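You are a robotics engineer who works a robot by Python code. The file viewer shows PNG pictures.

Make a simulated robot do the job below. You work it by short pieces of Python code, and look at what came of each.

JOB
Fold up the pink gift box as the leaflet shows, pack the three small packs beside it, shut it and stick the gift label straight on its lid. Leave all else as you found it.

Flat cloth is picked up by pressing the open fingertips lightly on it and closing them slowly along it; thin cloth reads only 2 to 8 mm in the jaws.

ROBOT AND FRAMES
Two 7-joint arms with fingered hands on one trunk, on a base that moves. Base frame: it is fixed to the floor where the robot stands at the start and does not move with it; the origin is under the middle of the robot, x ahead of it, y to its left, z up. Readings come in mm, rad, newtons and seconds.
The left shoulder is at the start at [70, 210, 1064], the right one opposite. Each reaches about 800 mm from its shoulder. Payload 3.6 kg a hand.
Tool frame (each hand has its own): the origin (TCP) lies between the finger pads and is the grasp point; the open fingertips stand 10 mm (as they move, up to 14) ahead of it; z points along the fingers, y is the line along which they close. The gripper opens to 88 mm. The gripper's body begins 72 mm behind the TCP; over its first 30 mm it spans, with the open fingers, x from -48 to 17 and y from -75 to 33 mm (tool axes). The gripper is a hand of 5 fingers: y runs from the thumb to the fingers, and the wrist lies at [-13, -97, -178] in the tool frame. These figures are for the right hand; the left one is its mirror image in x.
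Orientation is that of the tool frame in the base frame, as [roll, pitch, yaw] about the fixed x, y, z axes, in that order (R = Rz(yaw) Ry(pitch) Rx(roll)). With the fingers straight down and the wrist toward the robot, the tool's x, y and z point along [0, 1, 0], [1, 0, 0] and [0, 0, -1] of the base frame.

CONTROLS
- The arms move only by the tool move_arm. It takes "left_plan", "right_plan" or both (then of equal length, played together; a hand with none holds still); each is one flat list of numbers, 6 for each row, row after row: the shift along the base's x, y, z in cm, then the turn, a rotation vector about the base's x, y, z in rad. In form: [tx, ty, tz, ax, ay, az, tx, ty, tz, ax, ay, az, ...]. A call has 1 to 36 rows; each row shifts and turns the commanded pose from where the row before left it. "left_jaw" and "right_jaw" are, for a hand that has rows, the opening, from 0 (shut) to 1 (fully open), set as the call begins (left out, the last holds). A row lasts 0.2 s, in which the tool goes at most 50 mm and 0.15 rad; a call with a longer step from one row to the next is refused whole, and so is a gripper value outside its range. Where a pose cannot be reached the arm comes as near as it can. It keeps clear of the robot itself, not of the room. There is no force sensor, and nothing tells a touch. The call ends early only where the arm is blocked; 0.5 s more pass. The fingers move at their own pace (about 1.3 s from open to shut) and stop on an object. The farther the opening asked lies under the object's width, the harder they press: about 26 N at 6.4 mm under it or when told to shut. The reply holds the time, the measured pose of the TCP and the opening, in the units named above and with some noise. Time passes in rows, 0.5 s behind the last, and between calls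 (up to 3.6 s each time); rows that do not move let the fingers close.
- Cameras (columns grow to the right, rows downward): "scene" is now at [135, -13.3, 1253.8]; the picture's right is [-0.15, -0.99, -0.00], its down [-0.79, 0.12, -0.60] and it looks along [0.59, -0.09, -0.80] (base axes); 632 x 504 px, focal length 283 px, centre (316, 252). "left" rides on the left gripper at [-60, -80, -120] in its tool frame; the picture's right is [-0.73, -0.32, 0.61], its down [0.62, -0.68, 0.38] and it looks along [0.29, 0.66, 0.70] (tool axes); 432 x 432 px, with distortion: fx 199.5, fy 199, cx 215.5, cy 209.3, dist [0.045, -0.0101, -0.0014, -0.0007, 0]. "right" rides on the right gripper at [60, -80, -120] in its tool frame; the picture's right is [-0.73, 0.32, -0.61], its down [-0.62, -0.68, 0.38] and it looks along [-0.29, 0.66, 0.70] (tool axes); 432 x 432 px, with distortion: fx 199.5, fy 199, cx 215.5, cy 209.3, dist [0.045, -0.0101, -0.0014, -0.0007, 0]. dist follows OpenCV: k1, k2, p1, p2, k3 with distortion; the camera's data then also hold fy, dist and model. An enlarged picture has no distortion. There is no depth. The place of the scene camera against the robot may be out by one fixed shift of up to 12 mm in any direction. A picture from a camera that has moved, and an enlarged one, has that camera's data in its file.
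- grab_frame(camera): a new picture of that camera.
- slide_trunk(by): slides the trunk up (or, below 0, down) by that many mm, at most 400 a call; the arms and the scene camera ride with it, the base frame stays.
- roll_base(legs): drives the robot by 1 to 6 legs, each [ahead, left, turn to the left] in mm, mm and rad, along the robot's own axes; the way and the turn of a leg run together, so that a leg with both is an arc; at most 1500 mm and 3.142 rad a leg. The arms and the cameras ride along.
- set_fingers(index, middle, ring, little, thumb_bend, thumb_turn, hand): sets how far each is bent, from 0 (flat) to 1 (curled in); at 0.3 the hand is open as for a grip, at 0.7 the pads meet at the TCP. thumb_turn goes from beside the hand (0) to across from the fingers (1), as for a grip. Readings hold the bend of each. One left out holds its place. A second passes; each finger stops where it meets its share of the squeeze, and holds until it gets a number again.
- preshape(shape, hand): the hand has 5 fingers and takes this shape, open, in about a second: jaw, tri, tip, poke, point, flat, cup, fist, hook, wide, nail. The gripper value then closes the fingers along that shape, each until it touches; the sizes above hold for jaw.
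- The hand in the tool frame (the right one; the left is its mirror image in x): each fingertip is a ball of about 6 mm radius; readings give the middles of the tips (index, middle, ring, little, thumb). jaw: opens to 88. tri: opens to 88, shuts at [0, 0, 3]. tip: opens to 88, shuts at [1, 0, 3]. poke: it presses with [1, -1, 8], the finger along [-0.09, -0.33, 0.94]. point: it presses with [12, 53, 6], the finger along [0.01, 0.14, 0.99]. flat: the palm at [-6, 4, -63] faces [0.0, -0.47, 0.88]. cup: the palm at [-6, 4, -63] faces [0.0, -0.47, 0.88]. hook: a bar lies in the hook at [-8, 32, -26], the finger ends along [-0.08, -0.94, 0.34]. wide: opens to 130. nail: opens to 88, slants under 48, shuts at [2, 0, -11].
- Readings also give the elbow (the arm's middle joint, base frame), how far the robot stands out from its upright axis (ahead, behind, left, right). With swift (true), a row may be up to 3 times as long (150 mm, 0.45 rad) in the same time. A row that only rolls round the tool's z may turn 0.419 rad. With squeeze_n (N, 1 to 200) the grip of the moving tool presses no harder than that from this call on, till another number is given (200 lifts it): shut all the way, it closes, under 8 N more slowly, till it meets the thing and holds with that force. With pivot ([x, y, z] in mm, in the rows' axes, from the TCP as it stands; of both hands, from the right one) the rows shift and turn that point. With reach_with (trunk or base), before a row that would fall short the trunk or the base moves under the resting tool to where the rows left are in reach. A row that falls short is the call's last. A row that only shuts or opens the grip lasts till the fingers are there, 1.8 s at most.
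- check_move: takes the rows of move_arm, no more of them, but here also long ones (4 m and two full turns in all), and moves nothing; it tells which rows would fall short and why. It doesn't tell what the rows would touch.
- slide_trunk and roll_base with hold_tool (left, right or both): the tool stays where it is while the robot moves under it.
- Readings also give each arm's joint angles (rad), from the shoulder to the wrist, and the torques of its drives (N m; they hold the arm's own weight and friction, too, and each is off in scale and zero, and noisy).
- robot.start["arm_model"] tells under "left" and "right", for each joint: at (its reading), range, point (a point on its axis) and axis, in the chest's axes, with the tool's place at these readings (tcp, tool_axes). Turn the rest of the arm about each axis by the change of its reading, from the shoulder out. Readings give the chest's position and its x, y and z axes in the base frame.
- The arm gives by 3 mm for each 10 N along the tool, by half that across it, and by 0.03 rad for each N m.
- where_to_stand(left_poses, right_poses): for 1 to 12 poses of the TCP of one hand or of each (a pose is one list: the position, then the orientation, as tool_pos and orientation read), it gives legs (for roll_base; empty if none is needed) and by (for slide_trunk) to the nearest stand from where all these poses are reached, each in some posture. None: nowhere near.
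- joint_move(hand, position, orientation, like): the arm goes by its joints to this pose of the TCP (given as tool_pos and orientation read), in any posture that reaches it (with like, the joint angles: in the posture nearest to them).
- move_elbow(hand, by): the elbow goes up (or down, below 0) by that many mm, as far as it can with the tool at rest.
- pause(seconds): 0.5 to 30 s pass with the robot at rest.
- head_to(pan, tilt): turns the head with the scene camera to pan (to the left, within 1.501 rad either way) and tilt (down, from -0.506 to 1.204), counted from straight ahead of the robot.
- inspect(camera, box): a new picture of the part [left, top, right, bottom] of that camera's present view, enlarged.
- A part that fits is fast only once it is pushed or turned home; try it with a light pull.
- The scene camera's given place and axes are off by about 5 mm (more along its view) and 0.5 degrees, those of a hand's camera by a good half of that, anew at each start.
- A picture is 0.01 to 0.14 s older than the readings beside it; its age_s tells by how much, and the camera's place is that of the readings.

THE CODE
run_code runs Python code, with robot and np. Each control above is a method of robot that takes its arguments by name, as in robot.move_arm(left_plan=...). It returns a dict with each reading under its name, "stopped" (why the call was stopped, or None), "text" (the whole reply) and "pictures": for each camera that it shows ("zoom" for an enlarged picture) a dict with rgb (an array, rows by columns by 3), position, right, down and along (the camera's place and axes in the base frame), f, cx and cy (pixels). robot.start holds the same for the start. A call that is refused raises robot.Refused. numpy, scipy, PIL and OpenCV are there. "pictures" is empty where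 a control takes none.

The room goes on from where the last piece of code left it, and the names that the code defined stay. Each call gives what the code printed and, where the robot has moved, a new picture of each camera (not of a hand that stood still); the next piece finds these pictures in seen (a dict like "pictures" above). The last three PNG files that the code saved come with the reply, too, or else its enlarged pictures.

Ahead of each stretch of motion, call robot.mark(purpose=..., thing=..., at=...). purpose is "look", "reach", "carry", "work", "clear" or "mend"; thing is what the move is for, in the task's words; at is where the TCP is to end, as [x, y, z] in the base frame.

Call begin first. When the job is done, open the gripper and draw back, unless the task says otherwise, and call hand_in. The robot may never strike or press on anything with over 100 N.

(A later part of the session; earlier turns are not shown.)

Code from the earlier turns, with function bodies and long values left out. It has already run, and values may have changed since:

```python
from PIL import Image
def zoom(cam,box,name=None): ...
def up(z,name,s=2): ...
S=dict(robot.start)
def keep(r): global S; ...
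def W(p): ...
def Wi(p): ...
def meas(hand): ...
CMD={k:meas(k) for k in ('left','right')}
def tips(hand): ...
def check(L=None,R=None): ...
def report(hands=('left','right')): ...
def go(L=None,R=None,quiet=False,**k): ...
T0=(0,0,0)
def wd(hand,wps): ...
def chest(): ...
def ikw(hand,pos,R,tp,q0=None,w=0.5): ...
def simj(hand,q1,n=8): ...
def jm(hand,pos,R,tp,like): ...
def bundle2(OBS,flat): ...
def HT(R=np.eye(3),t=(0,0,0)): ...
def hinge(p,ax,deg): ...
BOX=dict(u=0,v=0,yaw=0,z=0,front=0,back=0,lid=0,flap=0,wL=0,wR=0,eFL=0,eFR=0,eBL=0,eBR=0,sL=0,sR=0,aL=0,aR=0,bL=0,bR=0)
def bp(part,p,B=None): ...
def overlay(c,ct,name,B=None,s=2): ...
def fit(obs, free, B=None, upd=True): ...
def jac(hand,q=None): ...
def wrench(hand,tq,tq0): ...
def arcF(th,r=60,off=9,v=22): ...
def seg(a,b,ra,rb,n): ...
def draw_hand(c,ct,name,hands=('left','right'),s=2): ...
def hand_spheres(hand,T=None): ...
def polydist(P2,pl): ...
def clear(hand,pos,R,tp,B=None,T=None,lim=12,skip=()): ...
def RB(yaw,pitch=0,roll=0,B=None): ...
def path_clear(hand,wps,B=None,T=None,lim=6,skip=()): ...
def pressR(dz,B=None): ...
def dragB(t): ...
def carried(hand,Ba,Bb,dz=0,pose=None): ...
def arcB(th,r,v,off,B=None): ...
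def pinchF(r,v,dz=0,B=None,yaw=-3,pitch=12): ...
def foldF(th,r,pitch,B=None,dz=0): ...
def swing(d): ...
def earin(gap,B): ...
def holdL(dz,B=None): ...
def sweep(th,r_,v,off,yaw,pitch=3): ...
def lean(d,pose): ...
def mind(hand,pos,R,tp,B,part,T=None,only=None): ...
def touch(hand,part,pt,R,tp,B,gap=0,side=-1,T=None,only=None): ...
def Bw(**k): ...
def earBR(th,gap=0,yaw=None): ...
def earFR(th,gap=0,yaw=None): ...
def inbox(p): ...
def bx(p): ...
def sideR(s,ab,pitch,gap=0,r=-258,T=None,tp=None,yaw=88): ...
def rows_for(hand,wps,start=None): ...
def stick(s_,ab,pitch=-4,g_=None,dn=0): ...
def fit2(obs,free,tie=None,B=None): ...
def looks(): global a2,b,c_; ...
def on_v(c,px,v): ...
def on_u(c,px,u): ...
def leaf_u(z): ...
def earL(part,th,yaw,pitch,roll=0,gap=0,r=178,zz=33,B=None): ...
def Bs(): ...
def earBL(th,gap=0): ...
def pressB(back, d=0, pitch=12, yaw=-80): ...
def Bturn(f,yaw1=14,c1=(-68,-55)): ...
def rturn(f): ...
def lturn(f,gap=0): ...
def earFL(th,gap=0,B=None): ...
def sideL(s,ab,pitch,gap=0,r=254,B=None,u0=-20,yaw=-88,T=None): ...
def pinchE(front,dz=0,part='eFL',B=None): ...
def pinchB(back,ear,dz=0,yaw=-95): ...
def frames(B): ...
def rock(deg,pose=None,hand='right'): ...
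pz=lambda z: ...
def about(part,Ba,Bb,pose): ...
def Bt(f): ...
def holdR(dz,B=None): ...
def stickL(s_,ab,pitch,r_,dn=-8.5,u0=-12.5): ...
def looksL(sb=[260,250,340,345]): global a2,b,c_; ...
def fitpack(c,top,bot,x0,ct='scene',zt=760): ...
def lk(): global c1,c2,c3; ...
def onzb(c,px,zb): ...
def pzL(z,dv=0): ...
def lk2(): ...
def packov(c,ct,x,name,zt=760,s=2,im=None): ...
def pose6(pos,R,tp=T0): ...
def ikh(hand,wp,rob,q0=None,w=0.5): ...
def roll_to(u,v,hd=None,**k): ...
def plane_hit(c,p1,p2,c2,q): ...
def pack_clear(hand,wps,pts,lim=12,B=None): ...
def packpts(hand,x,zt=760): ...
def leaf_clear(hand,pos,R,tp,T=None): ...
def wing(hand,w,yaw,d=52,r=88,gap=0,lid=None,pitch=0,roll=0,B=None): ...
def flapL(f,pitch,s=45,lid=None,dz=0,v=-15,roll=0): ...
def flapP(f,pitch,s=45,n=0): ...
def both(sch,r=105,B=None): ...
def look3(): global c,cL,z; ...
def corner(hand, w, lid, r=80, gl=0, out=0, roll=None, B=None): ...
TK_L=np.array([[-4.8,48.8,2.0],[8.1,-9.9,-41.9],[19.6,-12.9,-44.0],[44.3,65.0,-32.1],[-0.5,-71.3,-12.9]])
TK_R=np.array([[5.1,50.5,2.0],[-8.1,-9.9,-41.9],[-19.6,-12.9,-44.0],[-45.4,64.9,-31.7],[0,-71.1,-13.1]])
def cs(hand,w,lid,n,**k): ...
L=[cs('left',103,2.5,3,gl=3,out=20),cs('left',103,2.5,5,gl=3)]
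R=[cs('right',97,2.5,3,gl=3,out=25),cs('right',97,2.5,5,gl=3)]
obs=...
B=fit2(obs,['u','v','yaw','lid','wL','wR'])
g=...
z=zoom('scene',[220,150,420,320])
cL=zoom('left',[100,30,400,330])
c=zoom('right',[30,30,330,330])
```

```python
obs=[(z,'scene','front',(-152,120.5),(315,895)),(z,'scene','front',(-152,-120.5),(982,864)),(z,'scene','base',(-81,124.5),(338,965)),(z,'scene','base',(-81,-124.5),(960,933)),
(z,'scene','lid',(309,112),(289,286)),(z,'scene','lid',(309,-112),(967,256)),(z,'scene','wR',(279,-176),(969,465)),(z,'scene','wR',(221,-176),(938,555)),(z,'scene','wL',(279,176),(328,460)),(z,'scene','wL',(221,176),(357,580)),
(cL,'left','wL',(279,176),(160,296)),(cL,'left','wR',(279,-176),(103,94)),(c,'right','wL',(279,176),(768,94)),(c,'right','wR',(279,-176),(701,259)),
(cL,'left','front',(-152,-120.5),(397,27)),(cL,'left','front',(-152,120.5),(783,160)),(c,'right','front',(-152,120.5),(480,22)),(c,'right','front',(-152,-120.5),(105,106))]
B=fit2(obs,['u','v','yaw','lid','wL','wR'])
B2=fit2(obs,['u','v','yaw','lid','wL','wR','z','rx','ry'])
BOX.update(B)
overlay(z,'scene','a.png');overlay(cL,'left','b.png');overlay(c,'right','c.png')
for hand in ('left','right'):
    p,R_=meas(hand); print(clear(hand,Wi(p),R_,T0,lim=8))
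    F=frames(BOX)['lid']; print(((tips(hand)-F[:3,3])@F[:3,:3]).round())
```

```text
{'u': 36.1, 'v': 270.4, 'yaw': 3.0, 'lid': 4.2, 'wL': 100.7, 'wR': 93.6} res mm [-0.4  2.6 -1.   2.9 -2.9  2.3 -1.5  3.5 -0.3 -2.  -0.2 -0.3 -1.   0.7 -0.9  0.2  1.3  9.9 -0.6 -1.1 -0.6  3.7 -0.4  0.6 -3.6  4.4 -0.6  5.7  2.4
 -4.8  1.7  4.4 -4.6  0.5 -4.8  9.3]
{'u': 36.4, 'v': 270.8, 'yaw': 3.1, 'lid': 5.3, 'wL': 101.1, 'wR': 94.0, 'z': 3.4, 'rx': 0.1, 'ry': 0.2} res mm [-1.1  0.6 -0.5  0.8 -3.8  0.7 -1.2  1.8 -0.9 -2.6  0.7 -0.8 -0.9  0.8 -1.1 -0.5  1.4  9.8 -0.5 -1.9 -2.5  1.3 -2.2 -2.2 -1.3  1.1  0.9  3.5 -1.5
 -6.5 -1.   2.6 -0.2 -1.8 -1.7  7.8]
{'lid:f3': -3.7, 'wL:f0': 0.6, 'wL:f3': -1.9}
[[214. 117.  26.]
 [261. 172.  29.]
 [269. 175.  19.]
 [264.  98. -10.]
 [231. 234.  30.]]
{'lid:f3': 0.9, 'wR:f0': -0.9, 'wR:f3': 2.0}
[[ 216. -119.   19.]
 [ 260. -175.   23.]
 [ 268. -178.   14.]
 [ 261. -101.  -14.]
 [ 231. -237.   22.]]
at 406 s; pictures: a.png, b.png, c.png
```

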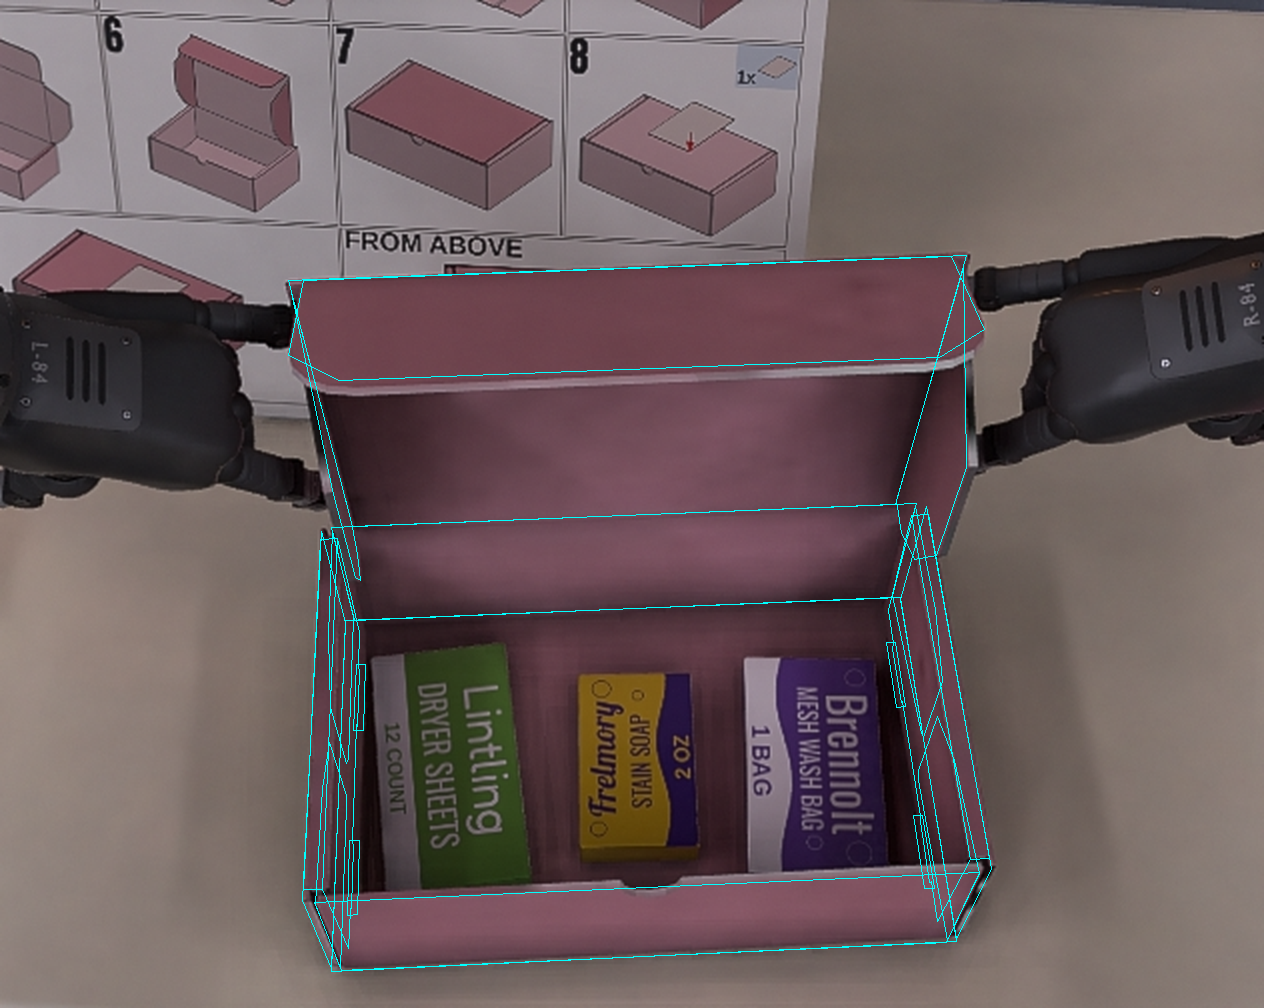

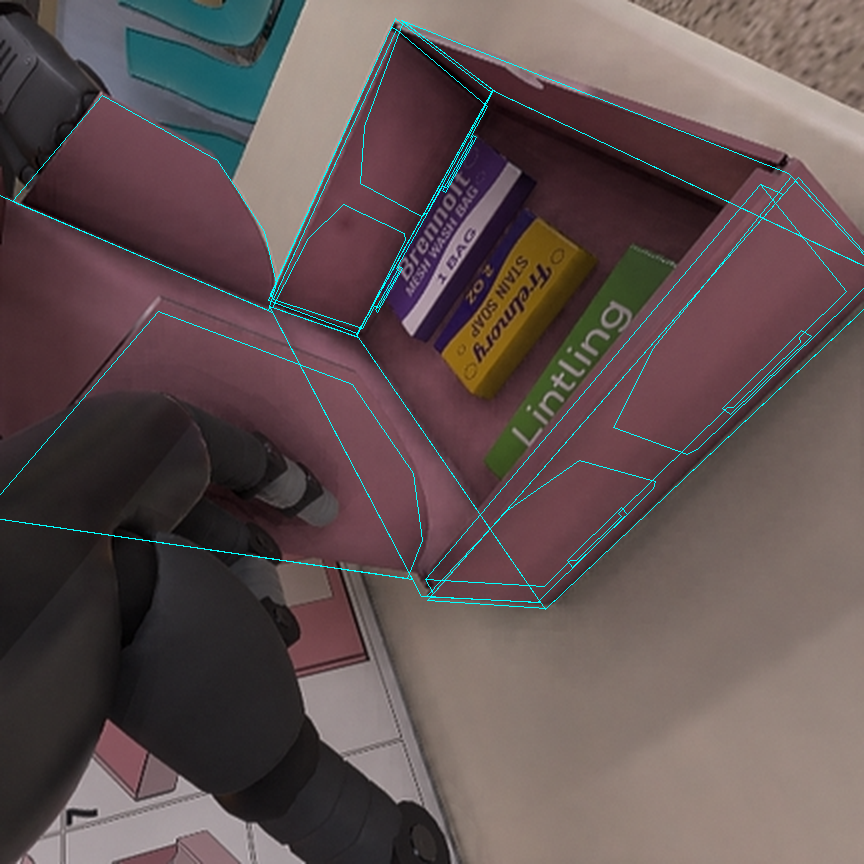

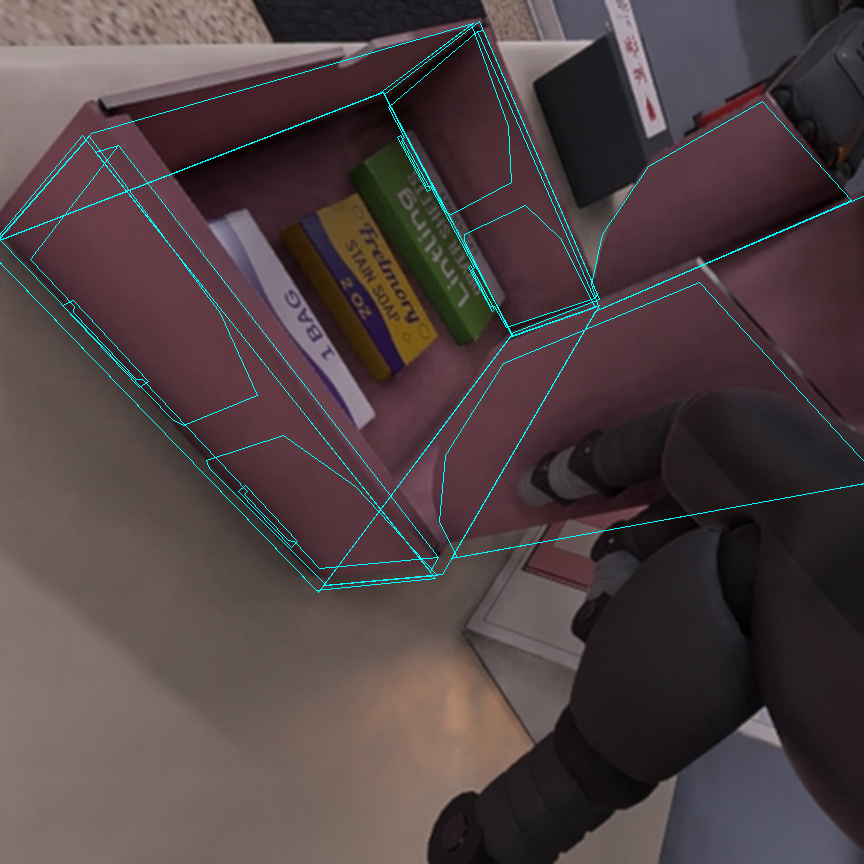

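```python
TJ_R=np.array([[5,50.5,2],[-9,51.5,3],[-23,51.5,0],[-36,49.5,-16],[0,-51.5,1]],float); TJ_L=TJ_R*[-1,1,1]
def cap(hand,w,lid,phi=88,d=40,pitch=45,hover=0,out=0,B=None,droll=0):
    # finger pads on the flap, thumb tip on the wing's outer face
    s=1 if hand=='left' else -1; k='wL' if s==1 else 'wR'; T=TJ_L if s==1 else TJ_R
    B=dict(B or BOX); B[k]=w; B['lid']=lid; B['flap']=phi; lam=lid+B['back']-90
    R=RB(-s*90,pitch,s*(lam+phi-90+droll),B); F=frames(B); er=F['lid'][:3,0]
    p=touch(hand,k,(153+95,s*(112+d)),R,T[4],B,0,T=T,only=['thumb'])[0]
    x=50.
    while x>-50 and mind(hand,p+er*x,R,T[4],B,'flap',T,['f0','f1','f2','f3'])>0: x-=0.5
    return (p+er*(x+hover)+F['base'][:3,1]*s*out,R,T[4])
Bq=dict(BOX,lid=3,wL=74,wR=62,flap=67)
for lid in (4,15,30,45,52):
  for hand,T in (('left',TJ_L),('right',TJ_R)):
    wp=cap(hand,100,lid); B=dict(BOX,lid=lid,wL=100,wR=100,flap=88)
    P=Wi(W(wp[0])+(T-T[4])@wp[1].T); F=frames(B)['lid']
    print(lid,hand,wp[0].round(),((P[[0,2,4]]-F[:3,3])@F[:3,:3]).round().tolist(),clear(hand,*wp,B=B,T=T,lim=10),leaf_clear(hand,*wp,T=T),ikh(hand,wp,(-400,284,1210)))
```

```text
4 left [ 66. 386. 927.] [[319.0, 41.0, 43.0], [320.0, 42.0, 15.0], [248.0, 114.0, 41.0]] {'flap:f1': -0.3, 'flap:f2': 1.8, 'flap:f0': -0.3, 'wL:thumb': -0.2} {} (array([ 0.6,  0.8, -0.8,  1.7,  2.3, -0.9, -1.4]), np.float64(0.01), np.float64(0.48), 'elbow', array([-185.,  691., 1024.]), 'wrist', array([  69.,  545., 1022.]), 'd', 447)
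4 right [ 78. 159. 927.] [[319.0, -41.0, 43.0], [320.0, -42.0, 15.0], [248.0, -114.0, 41.0]] {'flap:f1': -0.3, 'flap:f2': 1.8, 'flap:f0': -0.3, 'wR:thumb': -0.2} {} (array([ 0.6,  0.7, -0.8,  1.5,  2.3, -1.1, -1.5]), np.float64(0.0), np.float64(0.27), 'elbow', array([-171., -116., 1030.]), 'wrist', array([  98.,    1., 1022.]), 'd', 476)
15 left [ 50. 385. 917.] [[319.0, 41.0, 43.0], [320.0, 42.0, 15.0], [248.0, 114.0, 41.0]] {'flap:f1': -0.3, 'flap:f2': 1.8, 'flap:f0': -0.3, 'wL:thumb': -0.2} {} (array([ 0.6,  0.9, -0.9,  1.8,  2.4, -0.8, -1.7]), np.float64(0.02), np.float64(0.49), 'elbow', array([-202.,  714., 1037.]), 'wrist', array([  34.,  543., 1012.]), 'd', 420)
15 right [ 62. 158. 917.] [[319.0, -41.0, 43.0], [320.0, -42.0, 15.0], [248.0, -114.0, 41.0]] {'flap:f1': -0.3, 'flap:f2': 1.8, 'flap:f0': -0.3, 'wR:thumb': -0.2} {} (array([ 0.5,  0.8, -0.7,  1.6,  2.3, -1.1, -1.6]), np.float64(0.0), np.float64(0.32), 'elbow', array([-202., -126., 1016.]), 'wrist', array([  63.,   -1., 1012.]), 'd', 449)
30 left [ 31. 384. 898.] [[319.0, 41.0, 43.0], [320.0, 42.0, 15.0], [247.0, 114.0, 41.0]] {'flap:f1': -0.3, 'flap:f2': 1.8, 'flap:f0': -0.3, 'wL:thumb': -0.2} {} (array([ 0.4,  0.9, -0.8,  1.9,  2.3, -0.7, -2. ]), np.float64(0.0), np.float64(0.55), 'elbow', array([-239.,  719., 1021.]), 'wrist', array([ -9., 541., 988.]), 'd', 395)
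30 right [ 43. 157. 898.] [[319.0, -41.0, 43.0], [320.0, -42.0, 15.0], [247.0, -114.0, 41.0]] {'flap:f1': -0.3, 'flap:f2': 1.8, 'flap:f0': -0.3, 'wR:thumb': -0.2} {} (array([ 0.3,  0.8, -0.5,  1.8,  2.2, -1.1, -1.9]), np.float64(0.0), np.float64(0.36), 'elbow', array([-244., -129.,  997.]), 'wrist', array([ 20.,  -3., 988.]), 'd', 424)
45 left [ 17. 384. 875.] [[319.0, 41.0, 43.0], [320.0, 42.0, 15.0], [247.0, 114.0, 41.0]] {'flap:f1': -0.3, 'flap:f2': 1.8, 'flap:f0': -0.3, 'wL:thumb': -0.2} {} (array([ 0.2,  0.9, -0.7,  1.9,  2.3, -0.7, -2.4]), np.float64(0.02), np.float64(0.55), 'elbow', array([-271.,  717., 1006.]), 'wrist', array([-45., 539., 953.]), 'd', 388)
45 right [ 29. 156. 875.] [[319.0, -41.0, 43.0], [320.0, -42.0, 15.0], [247.0, -114.0, 41.0]] {'flap:f1': -0.3, 'flap:f2': 1.8, 'flap:f0': -0.3, 'wR:thumb': -0.2} {} (array([ 0.2,  0.9, -0.7,  1.8,  2.4, -0.9, -2.4]), np.float64(0.01), np.float64(0.46), 'elbow', array([-260., -154., 1017.]), 'wrist', array([-16.,  -5., 953.]), 'd', 415)
52 left [ 13. 383. 863.] [[319.0, 41.0, 43.0], [320.0, 42.0, 15.0], [248.0, 114.0, 41.0]] {'flap:f1': -0.3, 'flap:f2': 1.8, 'flap:f0': -0.3, 'wL:thumb': -0.2} {} (array([ 0.6,  1. , -1.4,  1.9, -0.1,  0.5,  0. ]), np.float64(0.01), np.float64(0.6), 'elbow', array([-219.,  743., 1067.]), 'wrist', array([-58., 539., 934.]), 'd', 392)
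52 right [ 25. 156. 863.] [[319.0, -41.0, 43.0], [320.0, -42.0, 15.0], [248.0, -114.0, 41.0]] {'flap:f1': -0.3, 'flap:f2': 1.8, 'flap:f0': -0.3, 'wR:thumb': -0.2} {} (array([ 0.2,  0.9, -0.7,  1.8,  2.4, -0.9, -2.6]), np.float64(0.01), np.float64(0.38), 'elbow', array([-270., -153., 1012.]), 'wrist', array([-29.,  -6., 934.]), 'd', 418)
at 406 s; pictures: none, as the robot has not moved
```

```python
def cur(hand): 
    p,R_=CMD[hand]; return Wi(p),R_
ev=frames(BOX)['base'][:3,1]; eu=frames(BOX)['base'][:3,0]
PL={}
for hand,s,TK,TJ in (('left',1,TK_L,TJ_L),('right',-1,TK_R,TJ_R)):
    p,R_=cur(hand)
    a=cap(hand,100,4,hover=42,out=112,pitch=30); b=cap(hand,100,4,hover=27,out=48)
    PL[hand]=[(p+ev*s*30+eu*6,R_,T0,2),(*a,4),(*b,4)]
    print(hand,len(rows_for(hand,PL[hand])[0]))
    path_clear(hand,PL[hand][1:] if False else PL[hand],Bq,TJ,lim=8)
    print('TK'); path_clear(hand,PL[hand][:2],Bq,TK,lim=8)
    for w in PL[hand]: print(leaf_clear(hand,*w[:3],T=TJ))
```

```text
left 11
   left 1 {'wL:f1': -1.8, 'wL:f2': 6.5, 'wL:f0': 0.1}
   left 4 {'wL:f0': 6.2}
   left 11 {'flap:f0': 6.3}
TK
   left 1 {'lid:f3': 2.5, 'wL:f0': 0.6, 'wL:f3': 3.4}
   left 4 {'wL:f0': 7.9}
{}
{}
{}
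right 11
   right 1 {'wR:f1': -7.0, 'wR:f2': 4.5, 'wR:f0': -6.4}
   right 2 {'wR:f1': 7.7}
   right 3 {'wR:f1': 5.1, 'wR:f0': 3.1}
   right 4 {'wR:f1': 2.6, 'wR:f0': -2.0}
   right 5 {'wR:f1': 7.7}
   right 11 {'flap:f0': 6.3}
TK
   right 1 {'lid:f3': 5.1, 'wR:f0': -6.4, 'wR:f3': 5.7}
   right 3 {'wR:f0': 3.0}
   right 4 {'wR:f0': -2.0}
{}
{}
{}
at 406 s; pictures: none, as the robot has not moved
```

```python
for hand,s,TK,TJ in (('left',1,TK_L,TJ_L),('right',-1,TK_R,TJ_R)):
    p,R_=cur(hand)
    a=cap(hand,100,4,hover=42,out=122,pitch=30); b=cap(hand,100,4,hover=29,out=48)
    PL[hand]=[(p+ev*s*44+eu*6+[0,0,6],R_,T0,2),(*a,4),(*b,5)]
    path_clear(hand,PL[hand],Bq,TJ,lim=6)
robot.mark(purpose='mend',thing='lid of the gift box: new hold, fingers over the flap',at=[float(x) for x in W(PL['left'][-1][0])-PL['left'][-1][1]@PL['left'][-1][2]])
go(PL['left'],PL['right'],left_jaw=0.7,right_jaw=0.7)
BOX.update(Bq)
look3()
print(S['left_fingertips'],S['right_fingertips'],S['left_shape'])
```

```text
left 1 {'wL:f1': 5.0}
   right 1 {'wR:f1': -0.7, 'wR:f0': -0.1}
left tcp [ 63.9 397.5 993.3] err [ 0.2 -0.8  0. ] rot [ 0.3  0.2 -0.1] w 89.3 elbow [-185.   741.2 1098.6]
   tips [[60.5, 362.0, 1024.5], [73.7, 359.2, 1027.8], [88.3, 363.7, 1030.5], [100.6, 376.1, 1040.4], [62.5, 435.1, 956.9]]
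   q [0.86, 1.019, -1.122, 1.712, 2.681, -0.88, -1.628] tq [9.8, 5.44, 4.39, 1.98, 0.73, 0.03, -0.01] bend [0.31, 0.29, 0.29, 0.29, 0.36, 0.97]
right tcp [ 77.5 143.5 991.5] err [ 0.5 -2.7 -1.8] rot [0.  0.4 0. ] w 89.6 elbow [-173.  -161.5 1082.4]
   tips [[69.6, 179.0, 1023.0], [83.9, 181.3, 1026.1], [98.5, 180.3, 1028.6], [111.7, 168.1, 1039.5], [80.6, 106.5, 955.2]]
   q [0.812, 0.932, -0.974, 1.534, 2.595, -1.131, -1.59] tq [10.2, 4.75, 6.36, 2.19, 0.73, 0.07, -0.1] bend [0.31, 0.29, 0.29, 0.28, 0.35, 0.97]
[[-4.7, 47.1, 2.6], [8.4, 51.7, 2.8], [23.3, 50.8, -1.5], [36.3, 49.3, -16.7], [0.0, -52.3, -0.6]] [[5.6, 47.7, 3.1], [-8.8, 50.9, 2.1], [-23.4, 51.3, -0.8], [-36.0, 49.8, -17.5], [-0.8, -51.9, -0.6]] wide
at 410 s; pictures: scene, right, left, a.png, b.png, c.png
```

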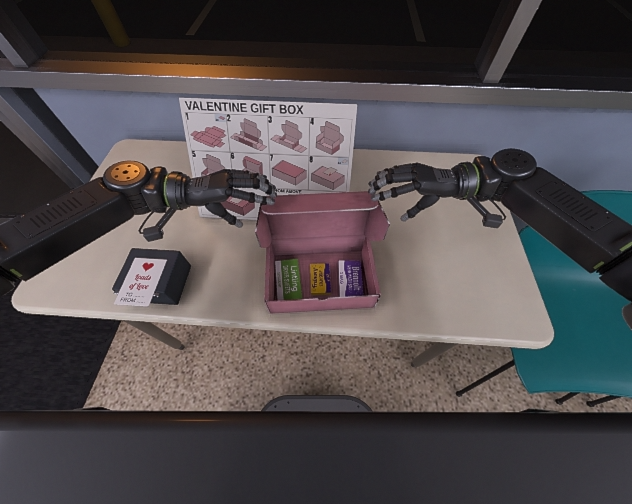

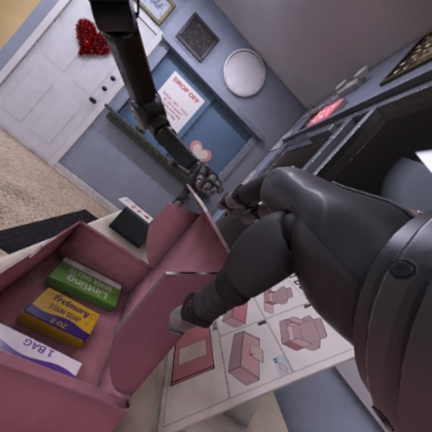

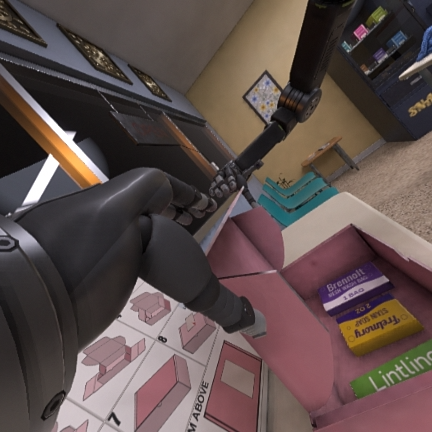

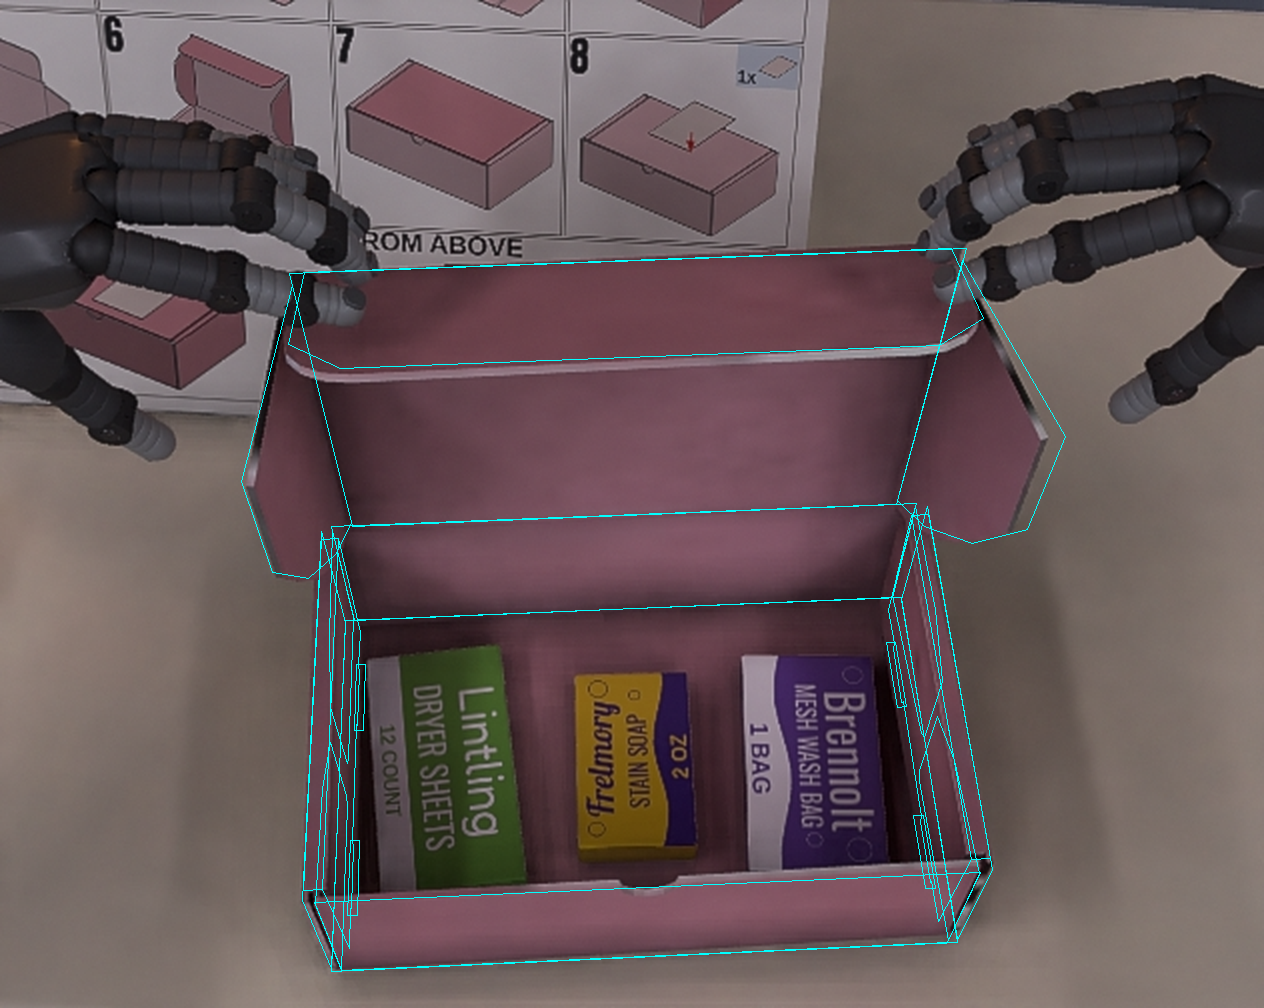

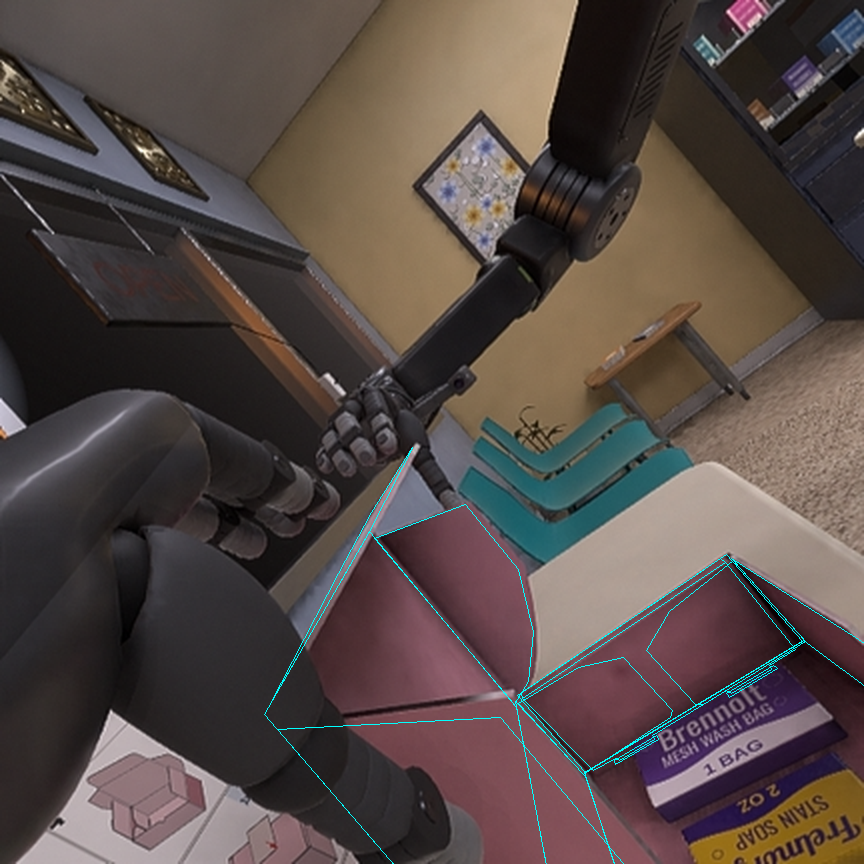

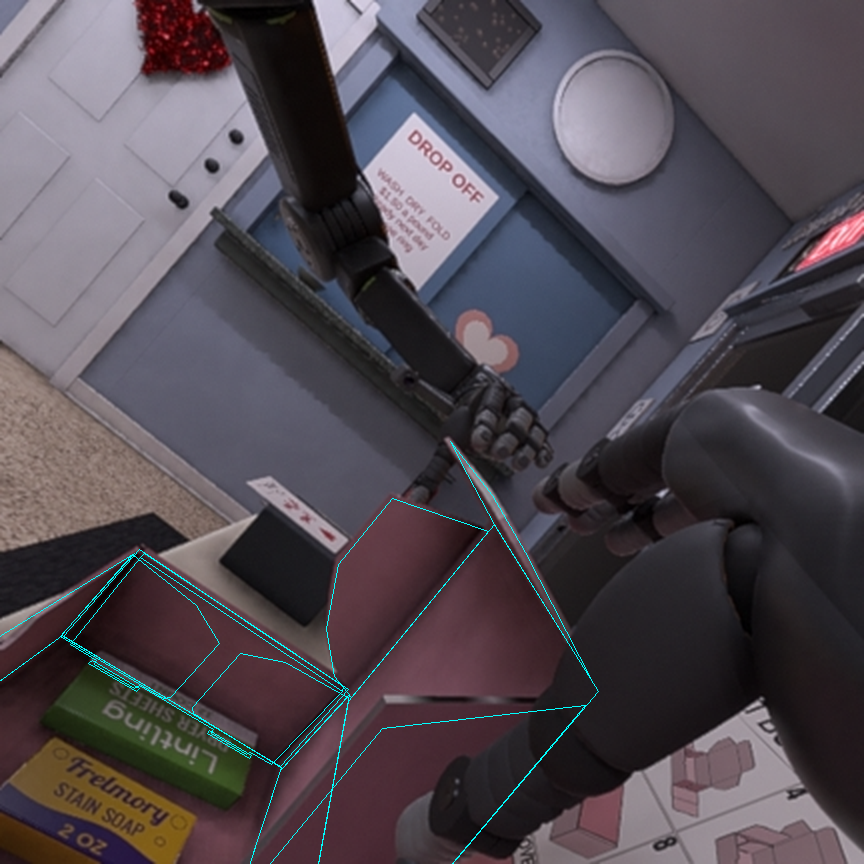

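```python
obs=[(z,'scene','front',(-152,120.5),(316,893)),(z,'scene','front',(-152,-120.5),(982,863)),(z,'scene','base',(-81,124.5),(337,966)),(z,'scene','base',(-81,-124.5),(961,935)),
(z,'scene','lid',(309,112),(291,276)),(z,'scene','lid',(309,-112),(965,249)),(z,'scene','wR',(279,-176),(1040,437)),(z,'scene','wL',(279,176),(255,485)),
(cL,'left','wL',(279,176),(513,690)),(cL,'left','wR',(279,-176),(467,503)),(c,'right','wL',(279,176),(394,497)),(c,'right','wR',(279,-176),(385,696)),
(cL,'left','front',(-152,-120.5),(731,553)),(c,'right','front',(-152,120.5),(137,547))]
B=fit2(obs,['u','v','yaw','lid','wL','wR']); BOX.update(B); BOX['flap']=69
TJ_L=np.array([[-5,50.5,2.3],[8.4,51.7,2.8],[23.3,50.8,-1.5],[36.3,49.3,-16.7],[0,-52.3,-0.6]]); TJ_R=TJ_L*[-1,1,1]
PL={}
for hand,s,TJ in (('left',1,TJ_L),('right',-1,TJ_R)):
    l0=BOX['lid']
    PL[hand]=[(*cap(hand,101,l0,hover=23,out=22),2),(*cap(hand,101,l0,hover=20),4),(*cap(hand,101,l0+2,hover=6),2),(*cap(hand,101,l0+6),2)]+[(*cap(hand,101,l),1) for l in (13,16.5,20,24)]
    for w in PL[hand][:2]: print(hand,clear(hand,*w[:3],B=BOX,T=TJ,lim=8))
```

```text
{'u': 36.8, 'v': 270.1, 'yaw': 3.3, 'lid': 2.9, 'wL': 79.4, 'wR': 70.7} res mm [ 0.1  3.3 -0.2  2.  -1.6  1.9 -1.1  1.4 -0.7 -1.5 -0.  -1.6  0.1  2.   1.7 -0.6 -3.   3.   0.6  1.2 -2.5  1.1 -2.4  1.8 -1.5  4.1 -3.   4.4]
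left {'flap:f0': 6.7, 'wL:thumb': 6.1}
left {'flap:f0': 3.9, 'wL:thumb': -7.5}
right {'flap:f0': 6.7, 'wR:thumb': -0.8}
right {'flap:f0': 3.9, 'wR:thumb': -3.6}
at 410 s; pictures: none, as the robot has not moved
```

```python
robot.mark(purpose='work',thing='lid of the gift box: wings in, lid forward',at=[float(x) for x in W(PL['left'][-1][0])-PL['left'][-1][1]@PL['left'][-1][2]])
go(PL['left'],PL['right'])
BOX.update(lid=24,wL=101,wR=101,flap=88)
def look4():
    global z,c,cL
    z=zoom('scene',[220,160,420,330]); overlay(z,'scene','a.png')
    cL=zoom('left',[132,132,432,432]); overlay(cL,'left','b.png')
    c=zoom('right',[0,132,300,432]); overlay(c,'right','c.png')
look4()
```

```text
left tcp [ 25.8 345.7 941.1] err [-0.7  0.2  0.1] rot [ 0.4 -0.   0.1] w 91.5 elbow [-221.5  722.4 1037.9]
   tips [[10.6, 307.7, 972.0], [23.2, 306.4, 976.5], [36.3, 311.1, 983.8], [44.2, 323.3, 997.5], [35.9, 382.2, 907.6]]
   q [0.489, 0.922, -0.885, 1.895, 2.381, -0.688, -1.883] tq [8.26, 5.69, 2.71, 3.24, 0.29, 0.01, 0.02] bend [0.29, 0.29, 0.29, 0.29, 0.37, 0.97]
right tcp [ 35.4 192.3 941.2] err [ 0.1 -1.8  0.2] rot [ 0.1  0.3 -0.2] w 93.4 elbow [-208.1 -157.7 1041.4]
   tips [[15.6, 227.8, 972.4], [29.4, 229.5, 976.7], [42.9, 227.0, 981.2], [51.7, 215.1, 995.4], [49.5, 160.1, 908.5]]
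   q [0.538, 0.911, -0.866, 1.751, 2.461, -0.92, -1.951] tq [8.02, 5.36, 5.58, 3.11, 0.48, 0.2, -0.06] bend [0.3, 0.3, 0.32, 0.33, 0.37, 0.97]
at 413 s; pictures: scene, right, left, a.png, b.png, c.png
```

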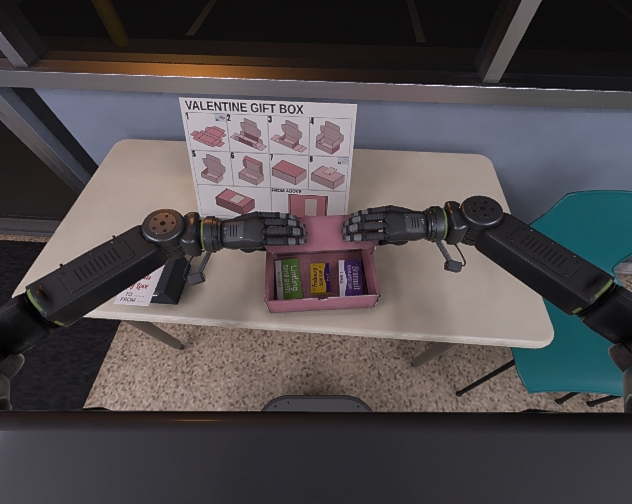

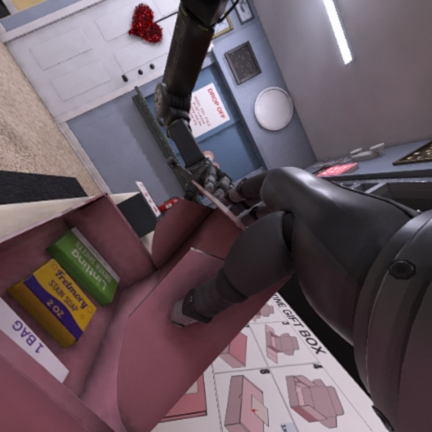

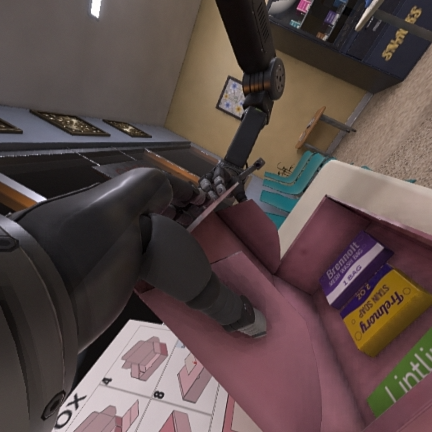

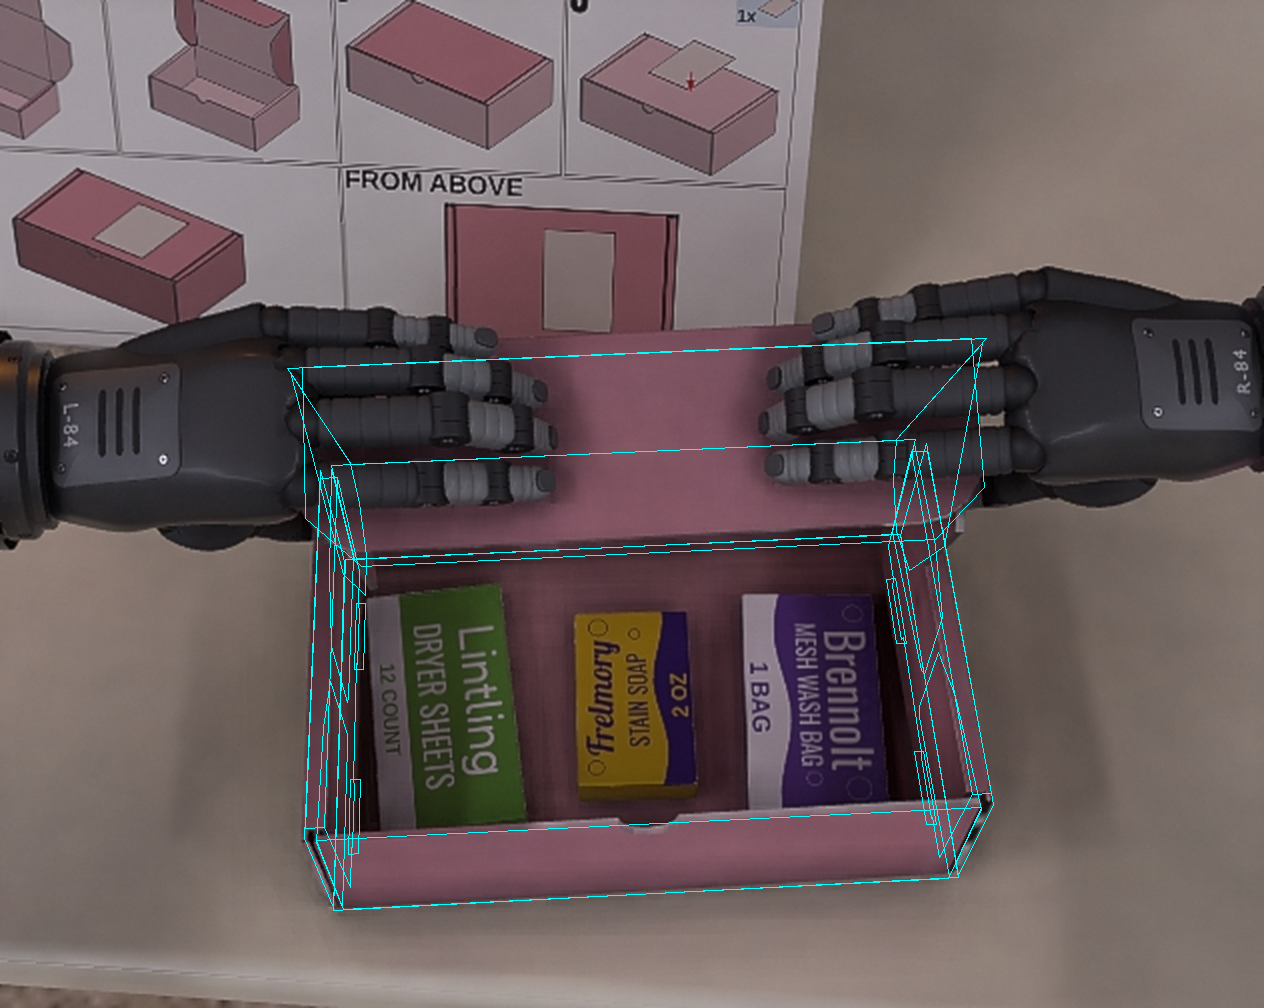

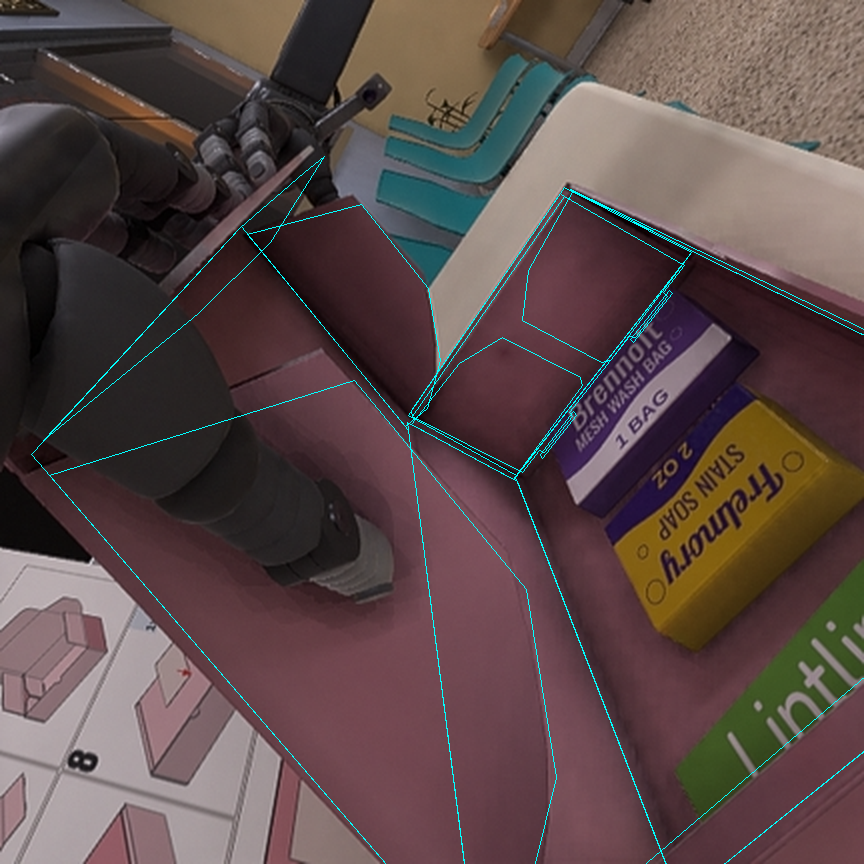

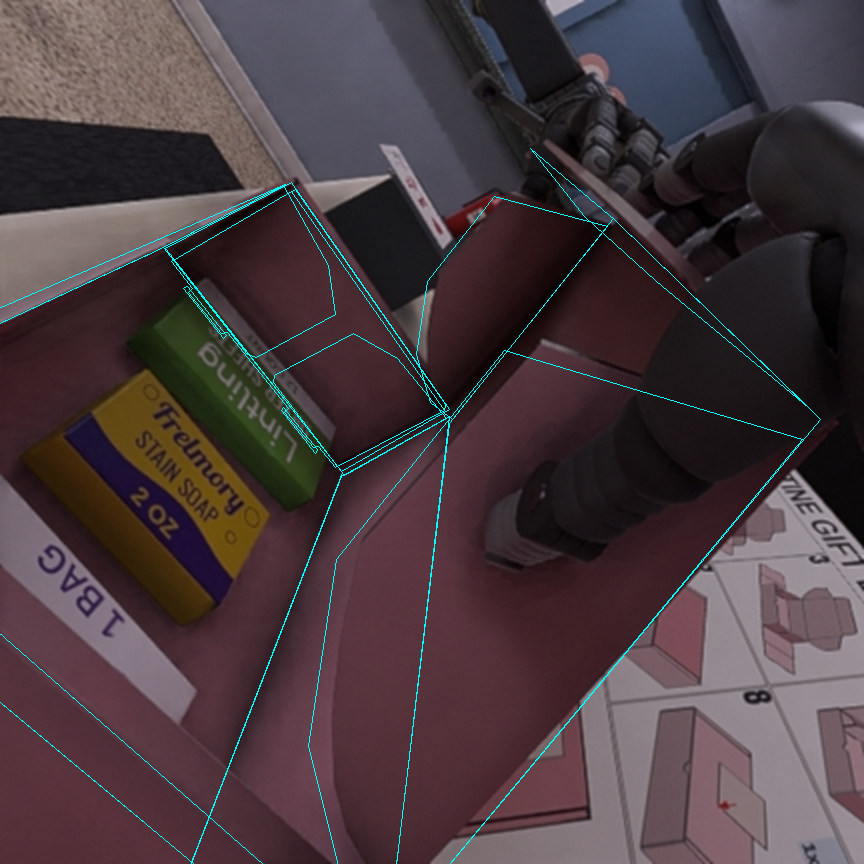

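```python
PL={}
for hand in ('left','right'):
    PL[hand]=[(*cap(hand,w,l),1) for w,l in ((101,28),(101,32),(100,36),(99,40),(98,44),(96,48),(94,51),(93,54))]
    print(clear(hand,*PL[hand][-1][:3],B=dict(BOX,lid=53,wL=92,wR=92),T=TJ_L if hand=='left' else TJ_R,lim=12))
check(PL['left'],PL['right'])
robot.mark(purpose='work',thing='lid of the gift box: swing it down, wings inside',at=[float(x) for x in W(PL['left'][-1][0])-PL['left'][-1][1]@PL['left'][-1][2]])
go(PL['left'],PL['right'])
BOX.update(lid=52,wL=93,wR=93,flap=88)
look4()
```

```text
{'flap:f1': -0.2, 'flap:f2': 2.5, 'flap:f0': -0.9, 'wL:thumb': -0.8}
{'flap:f1': -0.2, 'flap:f2': 2.5, 'flap:f0': -0.9, 'wR:thumb': -0.8}
8 rows: every row is in reach
left fingertips at the last pose, as now bent (base frame): [[484.0, -146.0, 901.0], [494.0, -145.0, 911.0], [500.0, -140.0, 924.0], [497.0, -129.0, 940.0], [523.0, -60.0, 859.0]]
right fingertips at the last pose, as now bent (base frame): [[508.0, -232.0, 901.0], [517.0, -229.0, 911.0], [527.0, -230.0, 922.0], [530.0, -241.0, 938.0], [582.0, -284.0, 860.0]]
left tcp [-14.6 349.4 884.2] err [0.  0.6 1. ] rot [-0.  -0.1  0.1] w 91.3 elbow [-294.1  711.1  997.6]
   tips [[-43.0, 310.8, 902.4], [-33.1, 309.8, 913.0], [-26.6, 313.8, 925.6], [-26.7, 325.6, 941.8], [11.7, 388.1, 860.6]]
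   q [0.087, 0.862, -0.686, 1.93, 2.334, -0.679, -2.613] tq [5.44, 5.89, 2.72, 4.13, 0.55, -0.19, -0.01] bend [0.29, 0.29, 0.29, 0.29, 0.36, 0.97]
right tcp [ -6.2 185.2 882.4] err [-1.  -0.8 -0.8] rot [-0.1 -0.1  0. ] w 82.3 elbow [-274.1 -154.8 1006.7]
   tips [[-37.2, 219.5, 899.5], [-27.7, 220.3, 909.0], [-18.3, 216.4, 921.3], [-15.3, 205.1, 935.4], [24.6, 153.5, 860.3]]
   q [0.155, 0.887, -0.663, 1.806, 2.405, -0.906, -2.649] tq [4.84, 6.72, 4.66, 2.1, 0.13, 0.15, -0.05] bend [0.3, 0.31, 0.35, 0.39, 0.34, 0.98]
at 415 s; pictures: scene, right, left, a.png, b.png, c.png
```

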